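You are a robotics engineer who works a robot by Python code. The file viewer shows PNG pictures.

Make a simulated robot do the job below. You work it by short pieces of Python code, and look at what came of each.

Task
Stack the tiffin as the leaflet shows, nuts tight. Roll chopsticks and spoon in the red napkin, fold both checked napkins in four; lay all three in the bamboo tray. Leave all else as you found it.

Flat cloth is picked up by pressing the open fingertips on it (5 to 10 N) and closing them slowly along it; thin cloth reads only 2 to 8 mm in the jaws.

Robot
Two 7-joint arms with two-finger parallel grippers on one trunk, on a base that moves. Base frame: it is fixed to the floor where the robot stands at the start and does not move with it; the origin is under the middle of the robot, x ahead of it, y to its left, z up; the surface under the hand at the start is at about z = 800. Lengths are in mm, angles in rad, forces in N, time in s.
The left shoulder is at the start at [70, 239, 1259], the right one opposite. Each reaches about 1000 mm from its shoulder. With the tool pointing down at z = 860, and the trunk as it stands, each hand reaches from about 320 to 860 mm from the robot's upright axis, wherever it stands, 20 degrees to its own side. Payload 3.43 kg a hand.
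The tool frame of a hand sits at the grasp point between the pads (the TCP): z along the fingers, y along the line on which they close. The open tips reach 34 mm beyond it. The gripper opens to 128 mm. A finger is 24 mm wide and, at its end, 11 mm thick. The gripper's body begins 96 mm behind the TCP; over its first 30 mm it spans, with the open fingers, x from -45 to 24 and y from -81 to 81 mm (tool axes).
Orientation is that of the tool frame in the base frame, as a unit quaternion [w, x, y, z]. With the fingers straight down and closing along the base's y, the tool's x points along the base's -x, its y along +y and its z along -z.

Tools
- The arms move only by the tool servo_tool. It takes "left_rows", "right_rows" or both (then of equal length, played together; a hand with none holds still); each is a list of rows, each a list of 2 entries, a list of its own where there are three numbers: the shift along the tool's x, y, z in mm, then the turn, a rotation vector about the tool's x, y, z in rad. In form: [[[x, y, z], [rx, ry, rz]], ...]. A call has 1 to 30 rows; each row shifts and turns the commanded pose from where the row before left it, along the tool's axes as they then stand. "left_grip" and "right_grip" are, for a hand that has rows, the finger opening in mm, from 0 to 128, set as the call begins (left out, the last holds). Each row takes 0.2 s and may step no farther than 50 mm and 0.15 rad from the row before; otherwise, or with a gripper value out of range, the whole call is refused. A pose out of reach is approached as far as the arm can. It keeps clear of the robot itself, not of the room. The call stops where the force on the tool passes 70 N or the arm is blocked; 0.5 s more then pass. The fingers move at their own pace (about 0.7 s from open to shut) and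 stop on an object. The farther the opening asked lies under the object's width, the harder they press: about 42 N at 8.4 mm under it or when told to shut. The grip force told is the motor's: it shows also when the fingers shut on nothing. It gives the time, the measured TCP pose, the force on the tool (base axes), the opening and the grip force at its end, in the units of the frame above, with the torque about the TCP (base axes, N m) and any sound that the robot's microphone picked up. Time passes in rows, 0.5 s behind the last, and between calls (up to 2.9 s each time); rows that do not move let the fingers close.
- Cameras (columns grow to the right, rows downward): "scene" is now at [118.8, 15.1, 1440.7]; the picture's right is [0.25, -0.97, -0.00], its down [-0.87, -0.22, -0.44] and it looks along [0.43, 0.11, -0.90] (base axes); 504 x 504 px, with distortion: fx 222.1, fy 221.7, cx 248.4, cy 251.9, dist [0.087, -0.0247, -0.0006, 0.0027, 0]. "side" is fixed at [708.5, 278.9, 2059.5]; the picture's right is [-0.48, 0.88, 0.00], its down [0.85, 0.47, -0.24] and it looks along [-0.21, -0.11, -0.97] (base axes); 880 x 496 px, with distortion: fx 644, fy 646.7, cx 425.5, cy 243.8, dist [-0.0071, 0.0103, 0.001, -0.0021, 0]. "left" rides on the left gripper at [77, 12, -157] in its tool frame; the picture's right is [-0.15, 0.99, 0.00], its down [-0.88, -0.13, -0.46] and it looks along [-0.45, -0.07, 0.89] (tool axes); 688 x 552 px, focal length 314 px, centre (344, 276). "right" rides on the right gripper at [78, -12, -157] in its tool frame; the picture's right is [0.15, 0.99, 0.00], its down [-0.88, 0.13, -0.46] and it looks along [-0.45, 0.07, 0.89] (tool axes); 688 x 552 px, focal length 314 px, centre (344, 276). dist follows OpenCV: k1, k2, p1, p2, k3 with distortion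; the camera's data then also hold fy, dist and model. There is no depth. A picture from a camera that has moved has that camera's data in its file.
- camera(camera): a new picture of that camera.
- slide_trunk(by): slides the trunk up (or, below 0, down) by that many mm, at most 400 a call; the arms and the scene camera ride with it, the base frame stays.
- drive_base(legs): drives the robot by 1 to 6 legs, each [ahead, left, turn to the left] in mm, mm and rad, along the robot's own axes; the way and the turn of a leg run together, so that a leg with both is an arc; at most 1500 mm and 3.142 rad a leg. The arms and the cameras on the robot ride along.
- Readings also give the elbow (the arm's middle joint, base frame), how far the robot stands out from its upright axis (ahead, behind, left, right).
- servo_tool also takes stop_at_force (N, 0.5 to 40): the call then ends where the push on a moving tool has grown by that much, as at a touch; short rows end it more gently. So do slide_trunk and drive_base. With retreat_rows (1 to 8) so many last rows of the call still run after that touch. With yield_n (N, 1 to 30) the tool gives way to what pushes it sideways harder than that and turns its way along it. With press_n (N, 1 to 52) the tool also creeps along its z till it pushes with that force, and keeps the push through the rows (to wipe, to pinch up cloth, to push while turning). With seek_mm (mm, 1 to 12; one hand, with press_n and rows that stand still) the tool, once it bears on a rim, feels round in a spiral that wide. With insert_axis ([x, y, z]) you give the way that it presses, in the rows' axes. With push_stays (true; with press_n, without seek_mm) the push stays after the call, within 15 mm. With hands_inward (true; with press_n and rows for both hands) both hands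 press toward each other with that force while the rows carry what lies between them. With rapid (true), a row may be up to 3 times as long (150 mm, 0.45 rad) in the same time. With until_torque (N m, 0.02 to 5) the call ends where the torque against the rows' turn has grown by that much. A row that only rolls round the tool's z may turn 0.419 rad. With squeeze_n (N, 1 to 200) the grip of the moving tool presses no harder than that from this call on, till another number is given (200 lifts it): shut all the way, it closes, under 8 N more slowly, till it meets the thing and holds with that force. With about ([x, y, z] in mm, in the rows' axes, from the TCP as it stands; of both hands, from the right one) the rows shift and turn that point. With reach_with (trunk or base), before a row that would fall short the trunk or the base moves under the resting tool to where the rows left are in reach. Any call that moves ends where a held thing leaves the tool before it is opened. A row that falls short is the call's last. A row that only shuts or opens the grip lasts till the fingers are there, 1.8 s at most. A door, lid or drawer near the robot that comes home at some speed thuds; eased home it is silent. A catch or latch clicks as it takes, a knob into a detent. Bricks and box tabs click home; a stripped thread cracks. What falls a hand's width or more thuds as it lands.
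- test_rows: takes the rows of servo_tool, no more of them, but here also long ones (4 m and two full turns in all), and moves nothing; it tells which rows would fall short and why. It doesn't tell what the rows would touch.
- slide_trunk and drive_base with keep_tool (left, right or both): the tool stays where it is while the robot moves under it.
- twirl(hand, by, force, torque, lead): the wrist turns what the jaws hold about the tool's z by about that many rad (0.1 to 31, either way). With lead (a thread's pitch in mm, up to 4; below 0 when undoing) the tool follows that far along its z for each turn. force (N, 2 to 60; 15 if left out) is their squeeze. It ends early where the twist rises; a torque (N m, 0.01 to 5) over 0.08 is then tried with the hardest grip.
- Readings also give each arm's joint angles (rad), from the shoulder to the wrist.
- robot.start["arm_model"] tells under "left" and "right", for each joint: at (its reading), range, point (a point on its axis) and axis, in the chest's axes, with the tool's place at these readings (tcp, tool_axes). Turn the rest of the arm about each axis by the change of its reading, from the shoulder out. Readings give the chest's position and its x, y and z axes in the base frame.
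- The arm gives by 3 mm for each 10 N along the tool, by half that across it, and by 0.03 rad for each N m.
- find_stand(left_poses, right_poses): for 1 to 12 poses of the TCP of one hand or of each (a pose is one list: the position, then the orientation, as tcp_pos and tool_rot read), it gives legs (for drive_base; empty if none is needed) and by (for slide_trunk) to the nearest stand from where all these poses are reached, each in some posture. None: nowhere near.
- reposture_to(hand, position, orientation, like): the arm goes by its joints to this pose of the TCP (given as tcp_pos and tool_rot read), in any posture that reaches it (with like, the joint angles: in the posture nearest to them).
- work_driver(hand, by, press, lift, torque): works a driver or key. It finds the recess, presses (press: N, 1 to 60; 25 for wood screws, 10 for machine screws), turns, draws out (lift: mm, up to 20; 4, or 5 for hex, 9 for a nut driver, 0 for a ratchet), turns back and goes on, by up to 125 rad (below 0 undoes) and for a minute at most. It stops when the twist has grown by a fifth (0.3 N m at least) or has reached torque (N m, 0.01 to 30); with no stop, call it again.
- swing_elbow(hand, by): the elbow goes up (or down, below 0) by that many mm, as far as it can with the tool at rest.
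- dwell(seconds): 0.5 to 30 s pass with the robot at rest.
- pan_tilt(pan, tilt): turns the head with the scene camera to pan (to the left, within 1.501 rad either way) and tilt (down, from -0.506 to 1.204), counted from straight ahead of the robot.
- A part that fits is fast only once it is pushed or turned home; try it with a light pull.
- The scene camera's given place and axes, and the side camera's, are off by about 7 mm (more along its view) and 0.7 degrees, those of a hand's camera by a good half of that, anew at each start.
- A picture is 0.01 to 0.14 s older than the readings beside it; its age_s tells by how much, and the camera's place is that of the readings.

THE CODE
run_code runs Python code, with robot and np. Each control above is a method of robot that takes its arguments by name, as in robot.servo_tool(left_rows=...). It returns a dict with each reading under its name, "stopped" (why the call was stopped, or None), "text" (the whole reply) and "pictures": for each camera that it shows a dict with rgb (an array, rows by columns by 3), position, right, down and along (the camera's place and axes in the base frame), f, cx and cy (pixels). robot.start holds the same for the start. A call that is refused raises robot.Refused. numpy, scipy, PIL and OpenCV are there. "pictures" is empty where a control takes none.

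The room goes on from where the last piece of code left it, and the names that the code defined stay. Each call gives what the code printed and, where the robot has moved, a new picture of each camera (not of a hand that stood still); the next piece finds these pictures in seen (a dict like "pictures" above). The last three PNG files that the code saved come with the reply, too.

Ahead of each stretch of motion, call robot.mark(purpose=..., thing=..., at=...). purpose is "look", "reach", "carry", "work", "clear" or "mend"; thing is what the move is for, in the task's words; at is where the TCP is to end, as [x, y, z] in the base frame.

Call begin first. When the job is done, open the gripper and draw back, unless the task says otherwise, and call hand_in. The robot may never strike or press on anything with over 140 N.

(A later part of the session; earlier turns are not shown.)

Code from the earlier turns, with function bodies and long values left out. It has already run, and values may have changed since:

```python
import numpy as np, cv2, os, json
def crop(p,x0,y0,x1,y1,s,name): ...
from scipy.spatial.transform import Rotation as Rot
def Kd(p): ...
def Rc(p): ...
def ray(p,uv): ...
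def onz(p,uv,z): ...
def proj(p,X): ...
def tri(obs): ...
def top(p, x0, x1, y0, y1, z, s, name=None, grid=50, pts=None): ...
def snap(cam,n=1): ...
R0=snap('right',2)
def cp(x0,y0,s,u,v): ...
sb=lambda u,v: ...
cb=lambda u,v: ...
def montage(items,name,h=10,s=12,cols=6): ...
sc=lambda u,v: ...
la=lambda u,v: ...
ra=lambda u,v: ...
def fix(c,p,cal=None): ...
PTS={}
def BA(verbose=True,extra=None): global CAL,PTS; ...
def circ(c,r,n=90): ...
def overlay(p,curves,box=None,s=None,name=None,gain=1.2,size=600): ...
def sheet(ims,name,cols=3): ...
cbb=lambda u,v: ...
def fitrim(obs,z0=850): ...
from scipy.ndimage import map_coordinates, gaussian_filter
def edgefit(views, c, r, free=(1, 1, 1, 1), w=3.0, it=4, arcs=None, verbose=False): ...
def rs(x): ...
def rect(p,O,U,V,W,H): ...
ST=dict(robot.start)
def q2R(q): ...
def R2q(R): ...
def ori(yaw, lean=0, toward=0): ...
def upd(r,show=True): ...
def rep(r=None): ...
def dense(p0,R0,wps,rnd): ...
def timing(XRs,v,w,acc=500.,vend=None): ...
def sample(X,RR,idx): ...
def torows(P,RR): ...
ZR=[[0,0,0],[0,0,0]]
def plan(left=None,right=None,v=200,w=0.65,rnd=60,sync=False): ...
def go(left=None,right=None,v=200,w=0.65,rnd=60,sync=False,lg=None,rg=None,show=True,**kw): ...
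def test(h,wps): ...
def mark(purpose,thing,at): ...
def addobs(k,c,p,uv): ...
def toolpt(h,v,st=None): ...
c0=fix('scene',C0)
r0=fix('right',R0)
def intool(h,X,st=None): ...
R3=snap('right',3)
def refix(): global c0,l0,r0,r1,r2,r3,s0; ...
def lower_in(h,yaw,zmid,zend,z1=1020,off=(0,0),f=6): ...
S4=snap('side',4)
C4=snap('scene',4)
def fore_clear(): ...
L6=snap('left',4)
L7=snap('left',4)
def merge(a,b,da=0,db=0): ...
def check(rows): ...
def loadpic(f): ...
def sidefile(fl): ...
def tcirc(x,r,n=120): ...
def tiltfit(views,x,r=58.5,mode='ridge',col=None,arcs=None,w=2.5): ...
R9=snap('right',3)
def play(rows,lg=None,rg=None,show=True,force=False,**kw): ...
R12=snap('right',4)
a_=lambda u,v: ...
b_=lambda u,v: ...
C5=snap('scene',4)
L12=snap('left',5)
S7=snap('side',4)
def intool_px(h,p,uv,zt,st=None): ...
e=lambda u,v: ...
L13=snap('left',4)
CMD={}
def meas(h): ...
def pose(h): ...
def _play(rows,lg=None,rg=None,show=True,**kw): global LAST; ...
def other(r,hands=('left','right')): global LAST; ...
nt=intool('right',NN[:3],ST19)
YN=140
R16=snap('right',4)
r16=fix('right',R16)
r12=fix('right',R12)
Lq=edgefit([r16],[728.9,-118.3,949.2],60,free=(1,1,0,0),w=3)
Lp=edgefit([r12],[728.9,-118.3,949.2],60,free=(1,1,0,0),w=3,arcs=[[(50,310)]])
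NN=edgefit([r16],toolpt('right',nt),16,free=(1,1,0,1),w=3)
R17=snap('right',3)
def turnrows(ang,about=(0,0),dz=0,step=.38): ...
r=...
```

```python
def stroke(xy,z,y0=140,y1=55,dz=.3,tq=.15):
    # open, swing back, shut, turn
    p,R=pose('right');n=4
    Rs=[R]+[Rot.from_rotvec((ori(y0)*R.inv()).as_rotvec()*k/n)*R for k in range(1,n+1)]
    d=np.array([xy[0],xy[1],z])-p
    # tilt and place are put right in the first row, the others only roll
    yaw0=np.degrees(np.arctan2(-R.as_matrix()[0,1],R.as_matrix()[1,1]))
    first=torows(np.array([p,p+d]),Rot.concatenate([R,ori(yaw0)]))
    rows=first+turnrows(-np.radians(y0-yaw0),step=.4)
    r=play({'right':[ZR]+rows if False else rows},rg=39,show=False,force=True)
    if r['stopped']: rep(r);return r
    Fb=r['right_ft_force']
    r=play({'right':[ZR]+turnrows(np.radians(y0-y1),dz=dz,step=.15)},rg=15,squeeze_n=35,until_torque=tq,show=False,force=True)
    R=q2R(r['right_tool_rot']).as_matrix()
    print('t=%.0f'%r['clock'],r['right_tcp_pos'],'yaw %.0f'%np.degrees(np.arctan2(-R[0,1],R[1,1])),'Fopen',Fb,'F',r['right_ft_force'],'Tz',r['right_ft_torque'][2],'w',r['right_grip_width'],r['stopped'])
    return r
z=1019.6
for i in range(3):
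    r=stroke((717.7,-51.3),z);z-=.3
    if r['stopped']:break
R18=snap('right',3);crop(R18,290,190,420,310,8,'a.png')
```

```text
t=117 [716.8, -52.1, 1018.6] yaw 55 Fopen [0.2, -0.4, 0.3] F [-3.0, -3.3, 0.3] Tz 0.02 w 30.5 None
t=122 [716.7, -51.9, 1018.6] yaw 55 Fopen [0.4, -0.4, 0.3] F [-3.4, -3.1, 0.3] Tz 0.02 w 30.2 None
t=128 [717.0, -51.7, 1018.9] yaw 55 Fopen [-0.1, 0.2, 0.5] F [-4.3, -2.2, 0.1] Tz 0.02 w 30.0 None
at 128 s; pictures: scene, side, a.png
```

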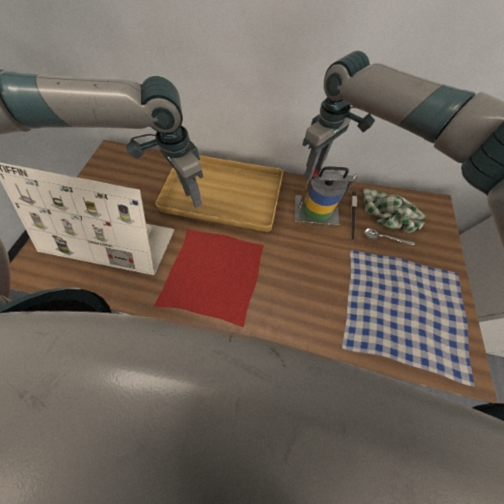

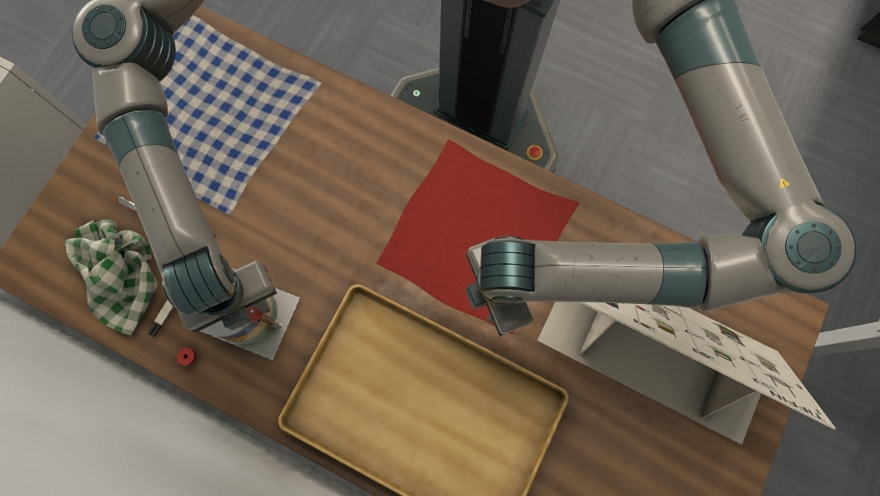

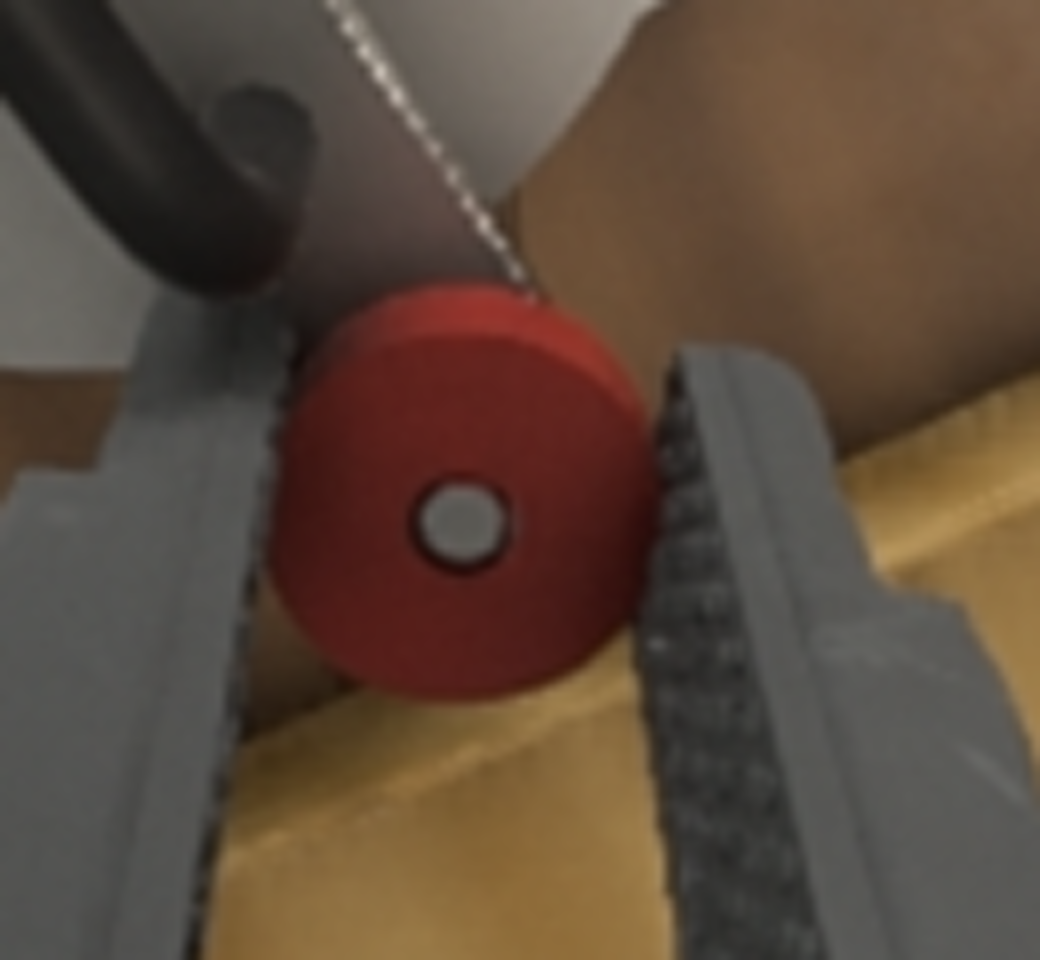

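```python
def stroke(xy,z,y0=141,y1=54,dz=.3,tq=.15,step=.22):
    p,R=pose('right')
    yaw0=np.degrees(np.arctan2(-R.as_matrix()[0,1],R.as_matrix()[1,1]))
    first=torows(np.array([p,[xy[0],xy[1],z]]),Rot.concatenate([R,ori(yaw0)]))
    r=play({'right':first+turnrows(-np.radians(y0-yaw0),step=.4)},rg=39,show=False,force=True)
    if r['stopped']: rep(r);return r
    Fb=r['right_ft_force']
    r=play({'right':[ZR]+turnrows(np.radians(y0-y1),dz=dz,step=step)},rg=15,squeeze_n=35,until_torque=tq,show=False,force=True)
    R=q2R(r['right_tool_rot']).as_matrix()
    print('t=%.0f'%r['clock'],r['right_tcp_pos'],'yaw %.0f'%np.degrees(np.arctan2(-R[0,1],R[1,1])),'Fopen',Fb,'F',r['right_ft_force'],'Tz',r['right_ft_torque'][2],'w',r['right_grip_width'],r['stopped'])
    return r
xy=np.array([717.1,-51.7])
for i in range(6):
    r=stroke(xy,z);z-=.3
    if r['stopped']:break
    xy+=np.clip(np.array(r['right_ft_force'][:2])*.07,-.3,.3)
R19=snap('right',3);crop(R19,290,190,420,310,8,'a.png');print(xy,z)
```

```text
t=133 [717.5, -51.2, 1018.8] yaw 54 Fopen [0.2, -0.2, 0.3] F [-2.6, -0.2, -0.6] Tz 0.03 w 30.5 None
t=137 [717.3, -51.1, 1018.5] yaw 54 Fopen [0.6, -0.4, -0.2] F [0.8, 1.7, 0.2] Tz 0.03 w 30.5 None
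t=142 [716.8, -51.4, 1018.4] yaw 54 Fopen [-0.1, -0.3, 0.5] F [-1.7, 1.2, 0.2] Tz 0.03 w 30.8 None
t=146 [716.7, -51.2, 1017.7] yaw 54 Fopen [0.0, -0.2, 0.0] F [-2.5, 1.1, 0.0] Tz 0.03 w 30.8 None
t=150 [716.7, -51.1, 1017.3] yaw 54 Fopen [0.2, 0.1, 0.0] F [-1.5, 0.9, -0.2] Tz 0.03 w 30.8 None
t=155 [716.4, -51.4, 1017.3] yaw 54 Fopen [-0.1, -0.4, 0.1] F [-1.5, 0.6, 0.1] Tz 0.04 w 30.8 None
[716.47  -51.329] 1016.9000000000004
at 155 s; pictures: scene, side, a.png
```

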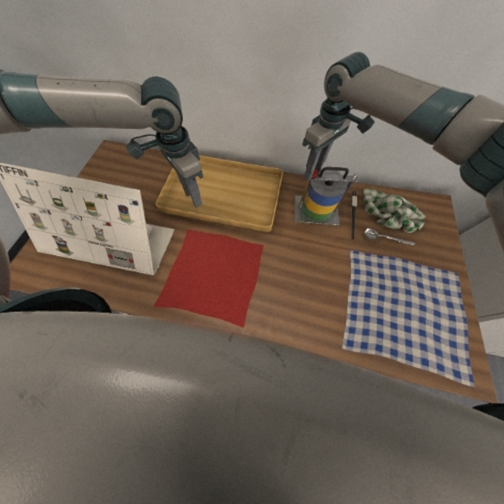

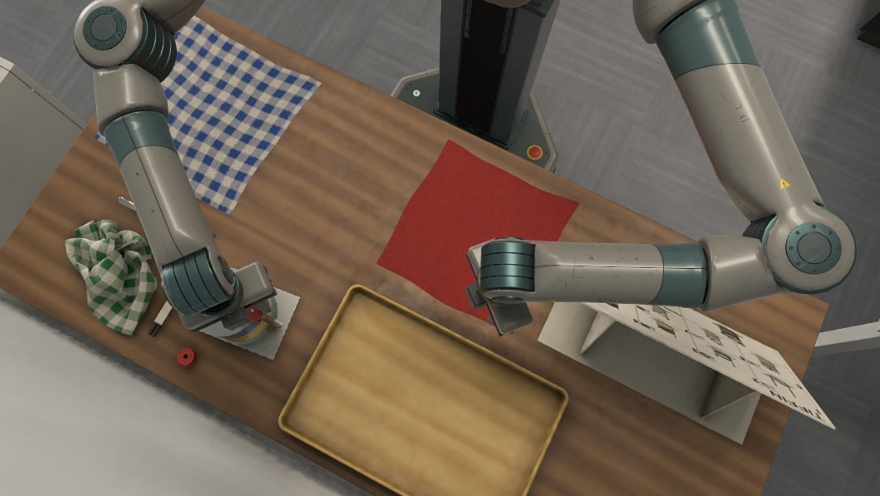

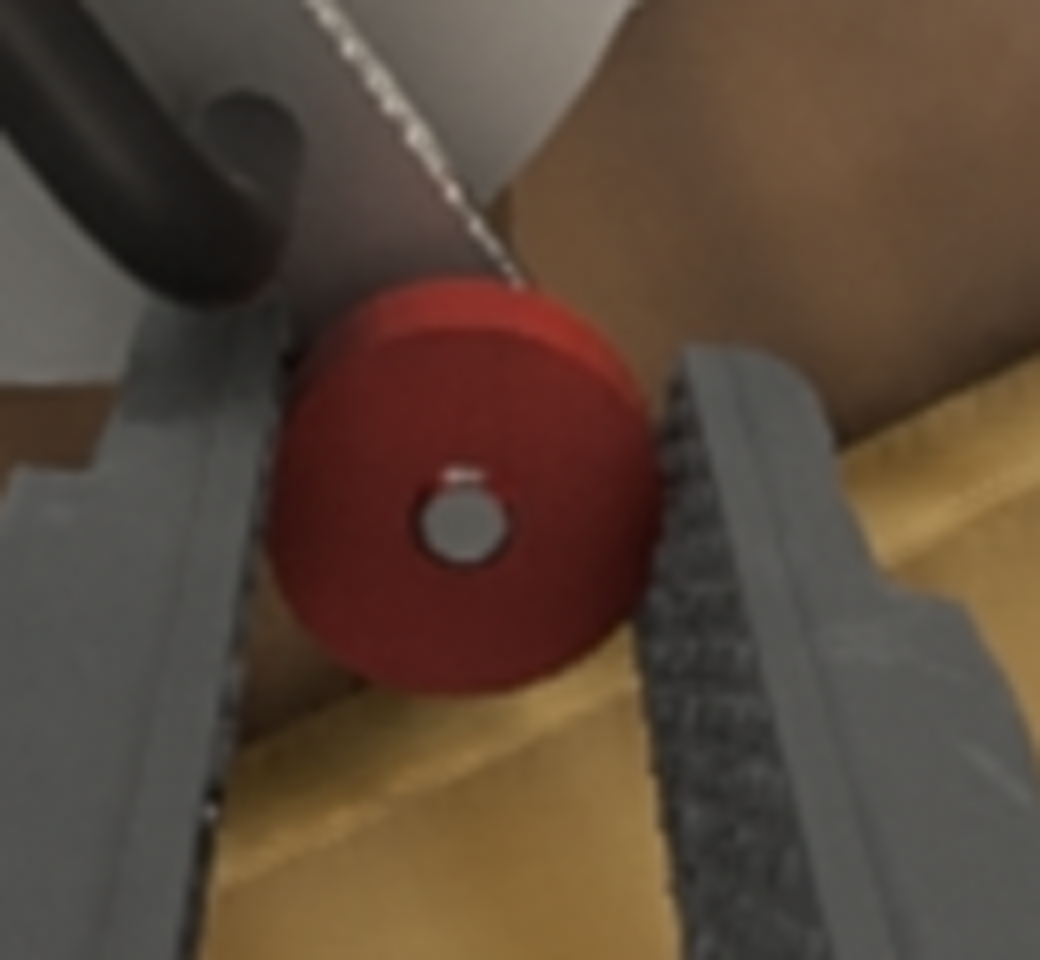

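```python
xy=np.array([716.7,-51.4])
for i in range(8):
    r=stroke(xy,z);z-=.3
    if r['stopped'] or abs(r['right_ft_torque'][2])>.12:break
    xy+=np.clip(np.array(r['right_ft_force'][:2])*.04,-.2,.2)
R19=snap('right',3);crop(R19,290,190,420,310,8,'a.png');print(xy,z)
```

```text
t=159 [716.1, -51.6, 1017.1] yaw 54 Fopen [0.0, 0.0, 0.5] F [-1.5, 0.8, 0.0] Tz 0.03 w 30.5 None
t=164 [716.3, -51.6, 1017.0] yaw 54 Fopen [0.0, -0.2, 0.0] F [-5.7, -0.8, 0.7] Tz 0.03 w 30.2 None
t=168 [716.2, -51.4, 1016.8] yaw 54 Fopen [0.3, 0.1, -0.1] F [-2.8, -0.6, 0.2] Tz 0.02 w 30.0 None
t=172 [716.2, -51.2, 1015.9] yaw 54 Fopen [0.0, -0.3, -0.1] F [-3.3, 1.3, 0.3] Tz 0.04 w 30.0 None
t=176 [716.3, -51.2, 1015.9] yaw 54 Fopen [-0.2, -0.1, -0.1] F [-2.8, 0.3, -0.5] Tz 0.03 w 30.5 None
t=180 [716.6, -51.0, 1015.1] yaw 54 Fopen [-0.1, -0.1, -0.2] F [1.1, 1.7, -0.1] Tz 0.04 w 30.8 None
t=184 [716.5, -51.1, 1015.4] yaw 74 Fopen [-0.2, -0.1, -0.3] F [2.0, 0.9, -0.1] Tz -0.17 w 30.8 stopped in row 8 (right hand): the torque grew by the amount asked; the commanded pose is now the measured one
[716.128 -51.292] 1014.8000000000008
at 184 s; pictures: scene, right, side, a.png
```

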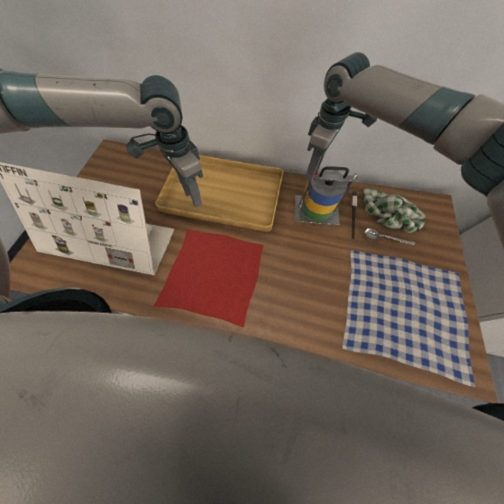

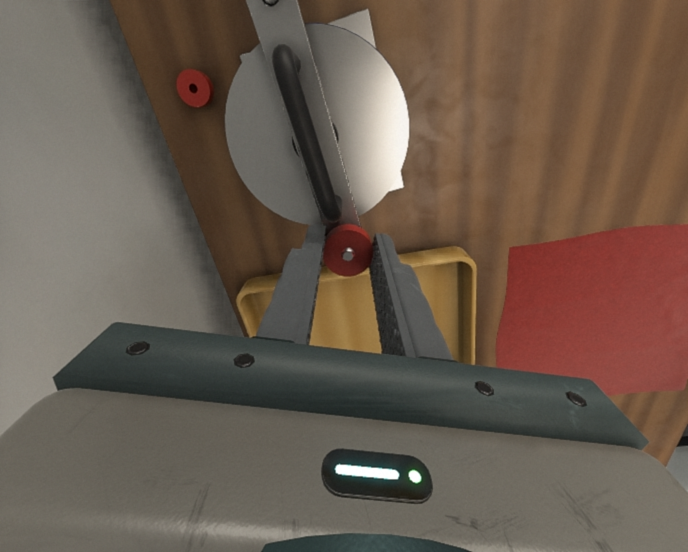

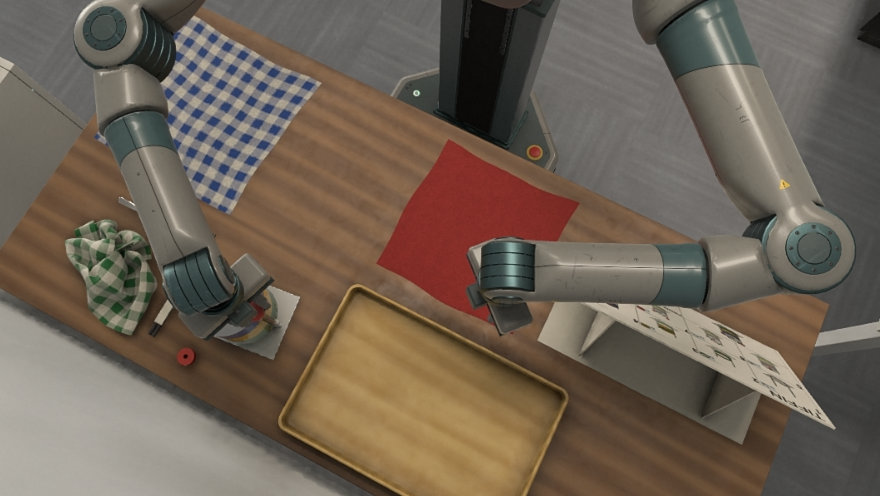

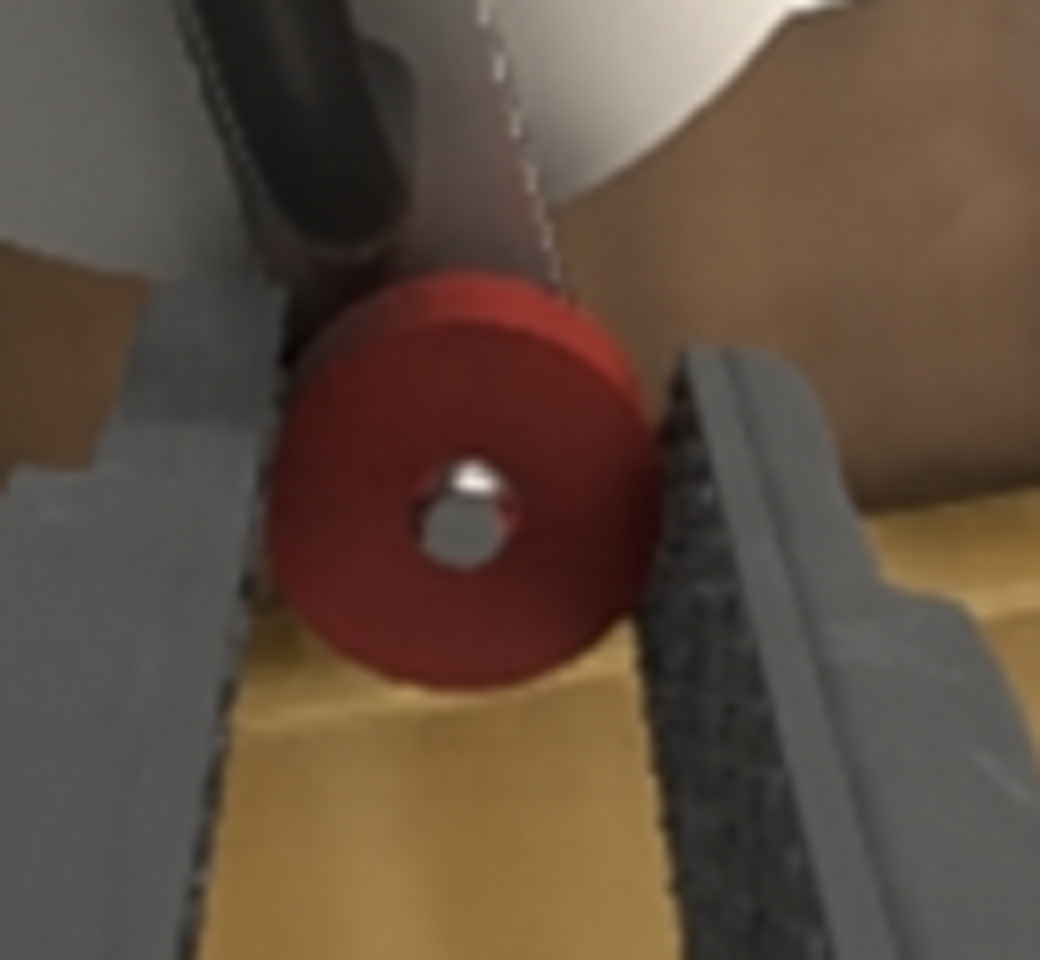

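```python
Sa=snap('side',2)
r=play({'right':turnrows(np.radians(20),step=.035)},rg=0,squeeze_n=200,until_torque=0.65,force=True)
Sb=snap('side',2)
sheet([overlay(fix('side',p),[[PTS['c2']],[PTS['c3']]],box=(170,250,310,370),s=5) for p in (S7,Sa,Sb)],'a.png')
```

```text
t=188.1 stop=None
 right p=[716.3, -51.3, 1015.4] yaw=55.8 z=[-0.001  0.002 -1.   ] F=[1.8, 0.7, 0.5] T=[0.11, -0.06, 0.5] w=30.8 gf=41.6 elb=[488.0, -306.0, 1287.0]
at 188 s; pictures: scene, right, side
```

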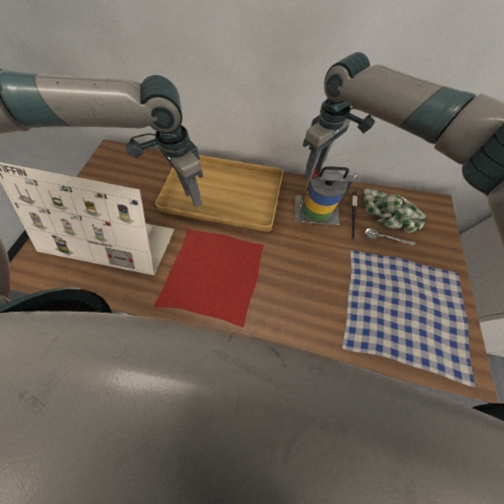

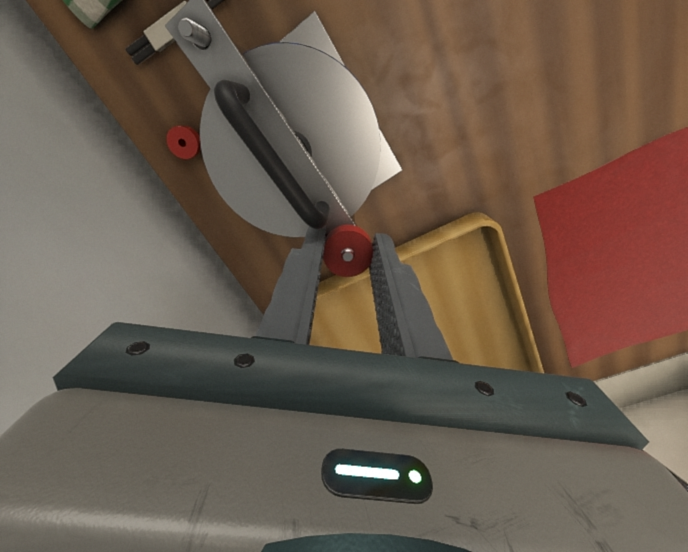

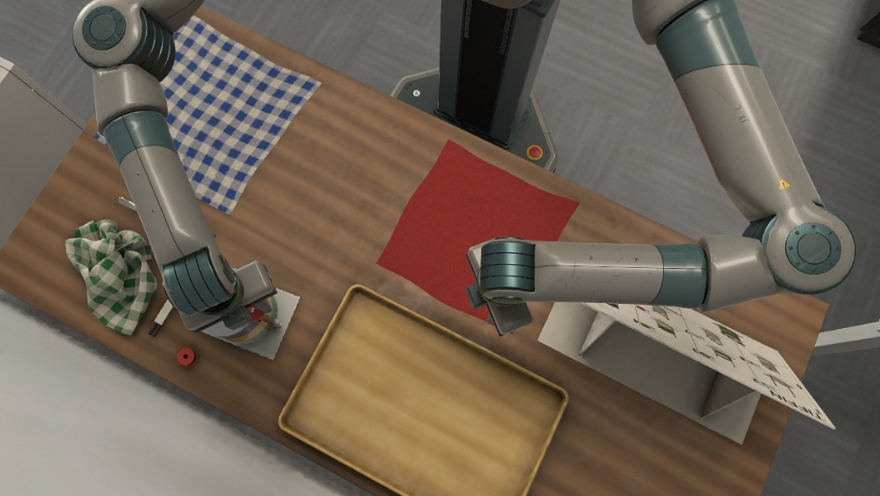

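```python
CMD.pop('right',None)
r=play({'right':turnrows(np.radians(6),step=.03)+[ZR]},until_torque=0.3,force=True)
Sb=snap('side',2)
sheet([overlay(fix('side',p),[[PTS['c2']],[PTS['c3']]],box=(230,270,310,370),s=7) for p in (S7,Sa,Sb)],'a.png')
```

```text
t=189.8 stop=None
 right p=[716.3, -51.1, 1015.4] yaw=49.3 z=[-0.002 -0.001 -1.   ] F=[0.1, 0.2, 0.7] T=[-0.03, -0.13, 0.24] w=30.5 gf=40.6 elb=[488.0, -305.0, 1286.0]
at 190 s; pictures: scene, right, side, a.png
```

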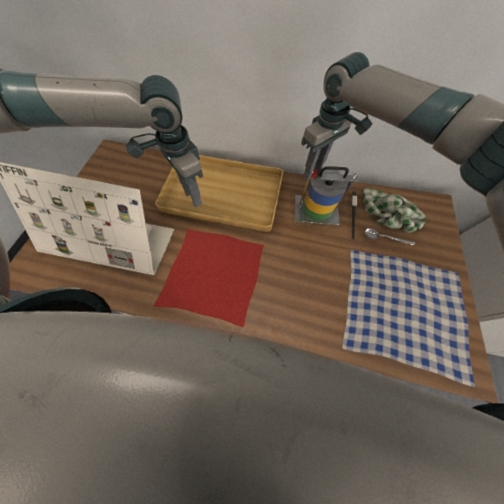

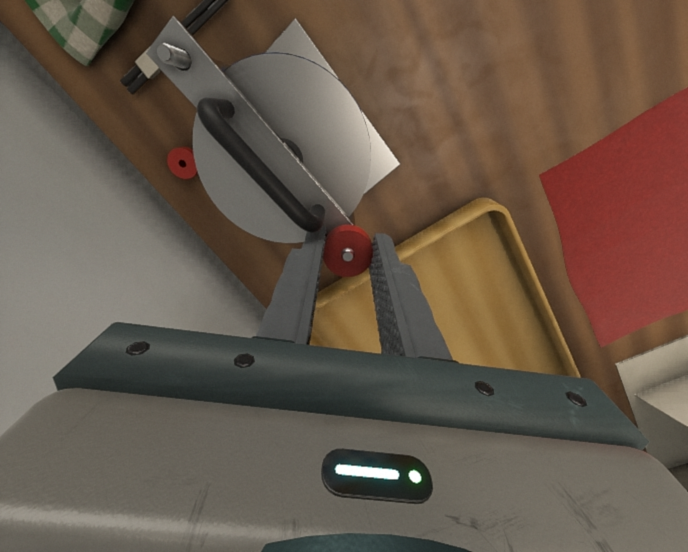

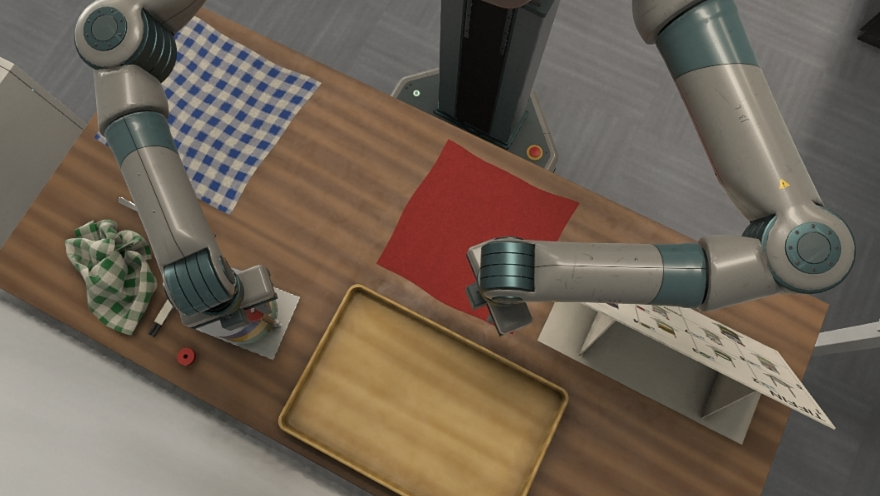

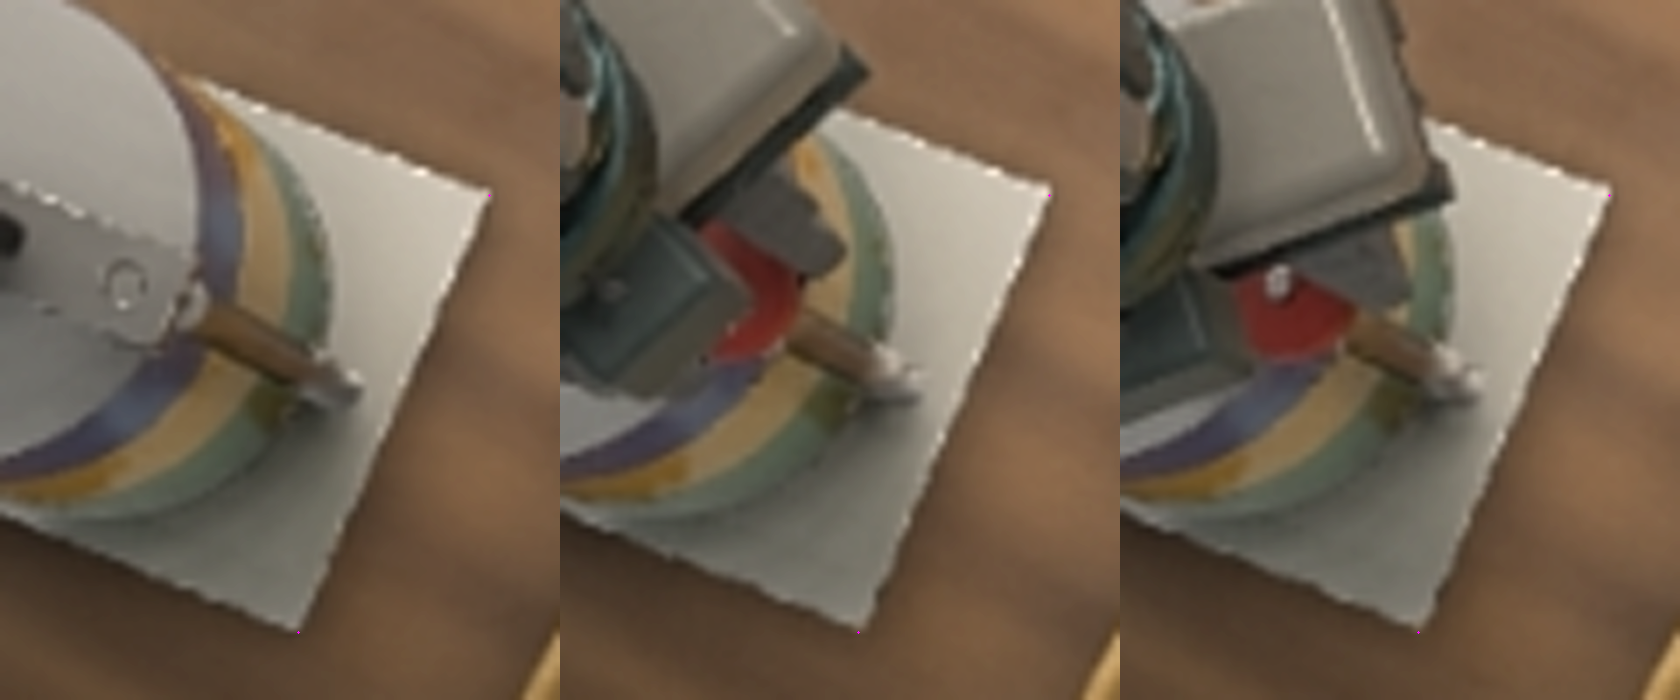

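```python
def wallview(p,x,y0,y1,z0,z1,s=.5):
    return rect(p,np.array([x,y1,z1]),np.array([0,y0-y1,0]),np.array([0,0,z0-z1]),int((y1-y0)*s),int((z1-z0)*s))
def bp(im):
    g=np.log(im.astype(float).mean(2)+5);return gaussian_filter(g,2.5)-gaussian_filter(g,12)
V={'l12':fix('left',L12),'l13':fix('left',L13),'c0':fix('scene',C4),'s':fix('side',S4),'l7':fix('left',L7),'l6':fix('left',L6),'r3':fix('right',R3),'r9':fix('right',R9),'c6':fix('scene',C5)}
sheet([cv2.normalize(bp(wallview(V[k],950,-450,150,800,1150)).clip(-.03,.03),None,0,255,cv2.NORM_MINMAX).astype(np.uint8)[...,None].repeat(3,2) for k in V]+[wallview(V[k],950,-450,150,800,1150) for k in V],'a.png',5)
crop(R0,0,0,300,440,3,'b.png');crop(S4,0,0,200,330,4,'c.png')
```

```text
at 190 s; pictures: a.png, b.png, c.png
```

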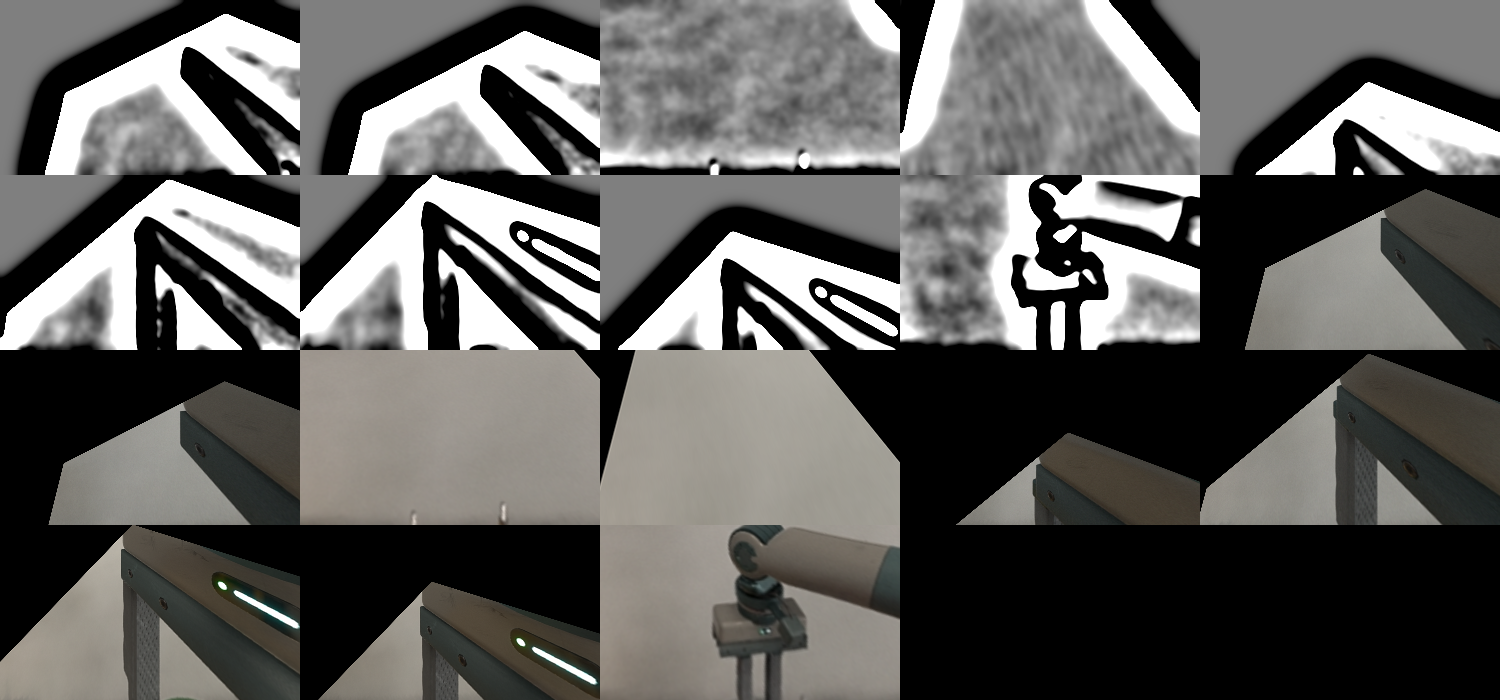

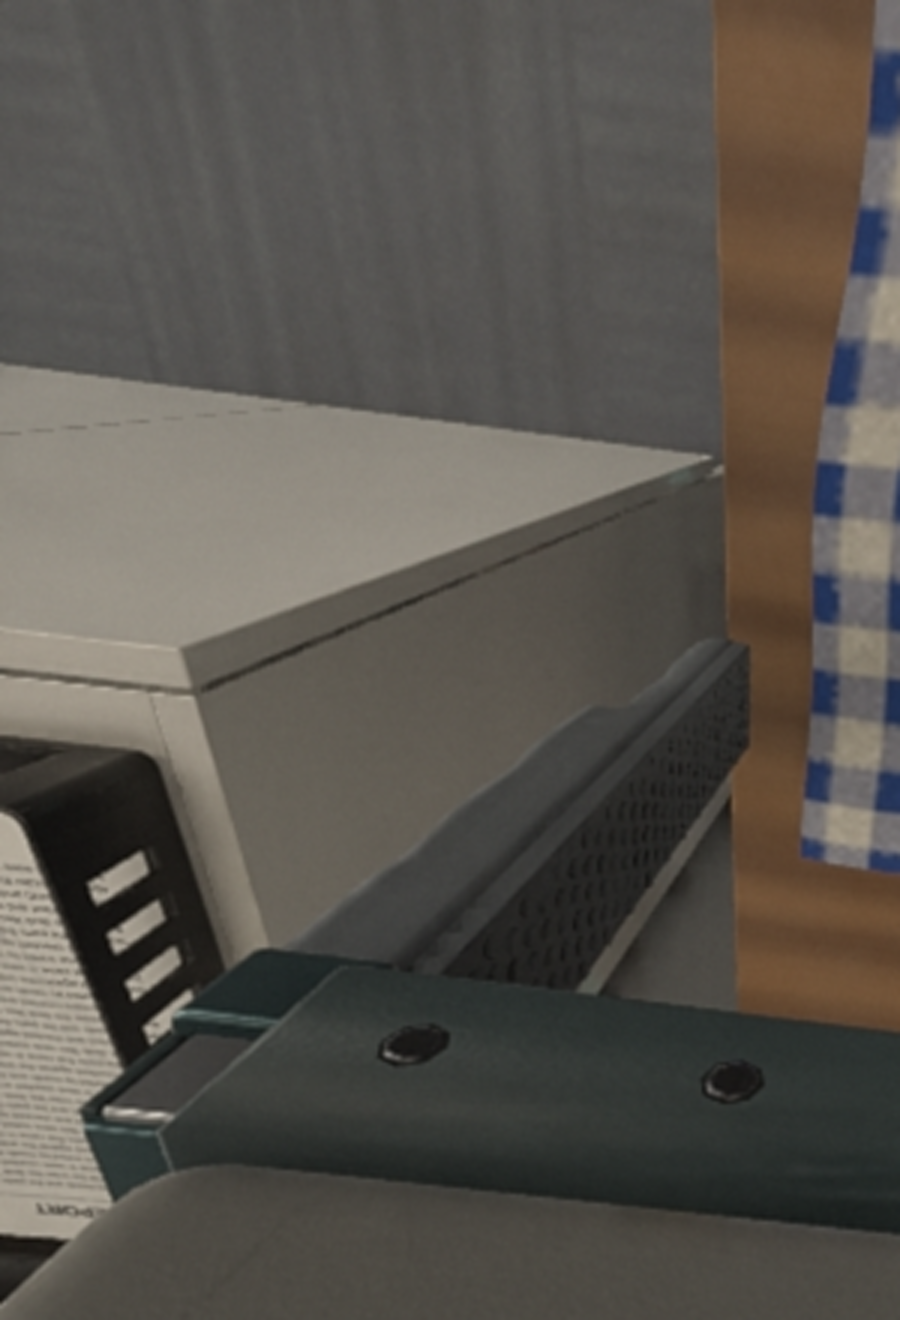

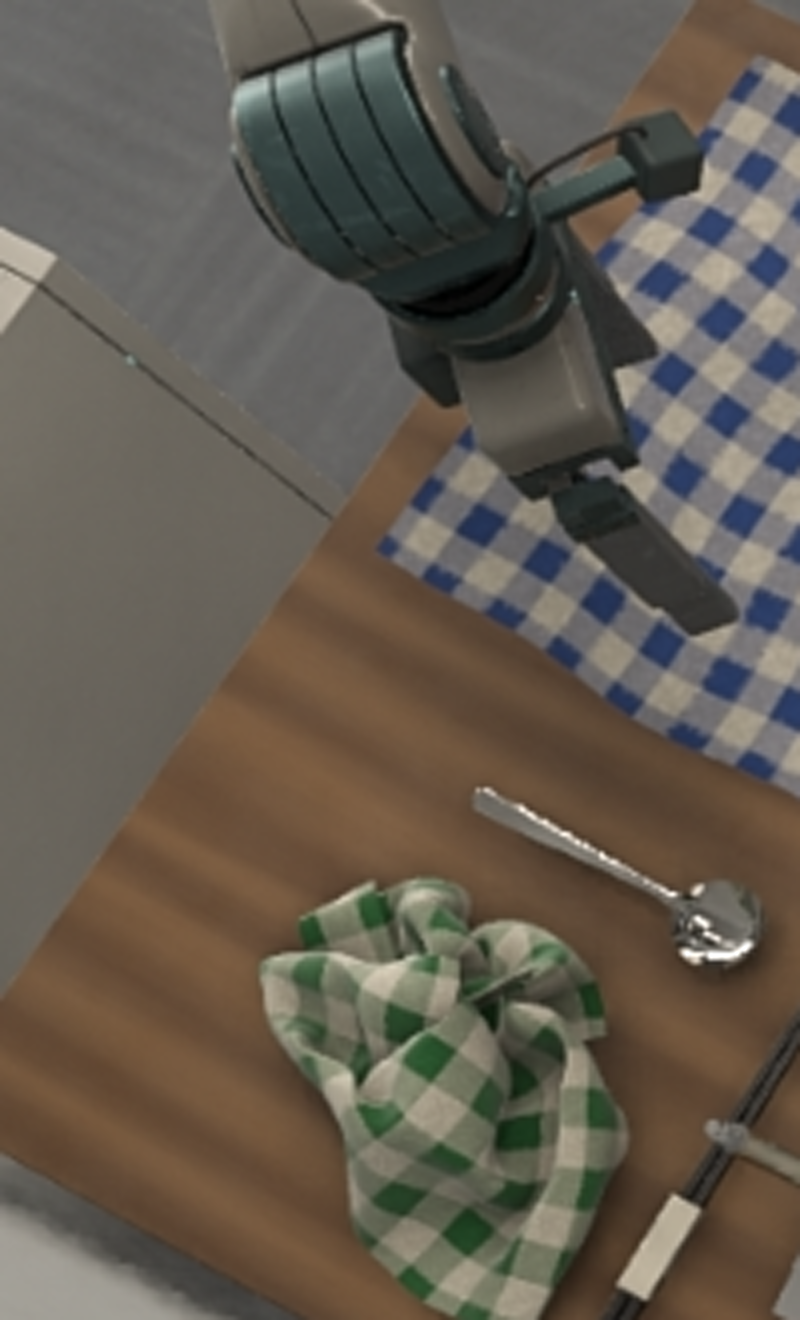

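```python
refix()
print('cabinet top corner',tri([(r0,cp(0,0,3,183,648)),(V['s'],cp(0,0,4,56,256))]))
print('cabinet foot',onz(r0,cp(0,0,3,715,457),0))
# rear vertical edge of the cabinet
a=ray(c0,cbb(1014,340))[0];b=ray(c0,cbb(947,392))[0];print(a[1]/a[0],b[1]/b[0],c0['position'])
def bp2(im): 
    g=np.log(im.astype(float).mean(2)+5);return gaussian_filter(g,3)-gaussian_filter(g,14)
for x in range(915,1100,15):
    out=[]
    for k1,k2,box in(('l12','c0',(-230,-20,900,1000)),('l13','c0',(-230,-20,890,970)),('s','c0',(-300,0,900,1100))):
        y0,y1,z0,z1=box
        # fixed patch of the first view, carried over the plane x
        a,b=np.meshgrid(np.linspace(y1+60,y0-60,int((y1-y0+120)/2)),np.linspace(z1+30,z0-30,int((z1-z0+60)/2)))
        P=np.c_[np.full(a.size,950.),a.ravel(),b.ravel()];o=V[k1]['position'];Q=o+(P-o)*((x-o[0])/(950-o[0]))
        ims=[]
        for k in(k1,k2):
            uv=proj(V[k],Q).astype(np.float32).reshape(*a.shape,2);im=cv2.remap(V[k]['rgb'].astype(np.float32),uv[...,0],uv[...,1],cv2.INTER_LINEAR)[15:-15,30:-30]
            ims.append(bp2(im))
        out.append(round(np.corrcoef(ims[0].ravel(),ims[1].ravel())[0,1],2))
    print(x,out)
```

```text
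cabinet top corner (array([ 514.01449845, -856.46116308,  794.63331777]), [1.0, 1.0])
cabinet foot [ 525.16919166 -876.23798296    0.        ]
-1.03523468342765 -1.052117113889673 [ 123.10391927   14.72936742 1435.38940942]
915 [np.float64(-0.21), np.float64(-0.03), np.float64(-0.18)]
930 [np.float64(-0.14), np.float64(-0.02), np.float64(0.6)]
945 [np.float64(-0.07), np.float64(-0.05), np.float64(0.41)]
960 [np.float64(-0.02), np.float64(-0.1), np.float64(0.05)]
975 [np.float64(-0.01), np.float64(-0.18), np.float64(0.24)]
990 [np.float64(-0.02), np.float64(-0.27), np.float64(0.18)]
1005 [np.float64(-0.07), np.float64(-0.34), np.float64(-0.03)]
1020 [np.float64(-0.14), np.float64(-0.35), np.float64(-0.01)]
1035 [np.float64(-0.21), np.float64(-0.31), np.float64(0.07)]
1050 [np.float64(-0.25), np.float64(-0.22), np.float64(-0.07)]
1065 [np.float64(-0.22), np.float64(-0.1), np.float64(0.02)]
1080 [np.float64(-0.12), np.float64(-0.01), np.float64(-0.04)]
1095 [np.float64(-0.04), np.float64(0.03), np.float64(-0.1)]
at 190 s; pictures: none, as the robot has not moved
```

```python
CMD.pop('right',None)
mark('clear','nut',(716,-51,1070))
b=plan(right=[((716.3,-51.1,1085),ori(49)),((741,-171,1075),ori(10))],v=150,rnd=20);b['right']=[ZR]+b['right']
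r=play(b,rg=42)
mark('reach','nut',(852.7,-171.6,836.5))
r=other(robot.drive_base(legs=[[110,0,0]]));print(r['robot x, y, heading'],r['chest position'])
R20=snap('right',4);ST22=dict(ST);r20=fix('right',R20)
overlay(r20,[circ(PTS['nut2'],16,30),circ(PTS['rodLt'],3,12),circ(PTS['rodRt'],3,12),[PTS['c3']],[PTS['c2']]],box=(180,0,560,300),s=4,name='a.png',gain=1.1)
```

```text
t=192.6 stop=None
 right p=[740.3, -173.1, 1074.3] yaw=9.4 z=[-0.002  0.004 -1.   ] F=[-0.2, -0.2, 0.0] T=[0.02, -0.03, 0.0] w=41.5 gf=0.0 elb=[471.0, -386.0, 1315.0]
t=194.7 stop=None
 left p=[627.1, 285.0, 1029.0] yaw=-39.7 z=[ 0.002 -0.007 -1.   ] F=[-0.1, 0.4, -0.2] T=[-0.08, -0.02, 0.0] w=40.0 gf=0.0 elb=[448.0, 572.0, 1313.0]
 right p=[849.7, -172.4, 1074.9] yaw=9.4 z=[-0.002  0.002 -1.   ] F=[-0.3, -0.6, 0.1] T=[0.1, -0.06, -0.01] w=41.5 gf=0.1 elb=[582.0, -386.0, 1315.0]
[110.8, 1.6, 0.008] [115.3, 0.9, 1358.9]
at 195 s; pictures: scene, right, left, side, a.png
```

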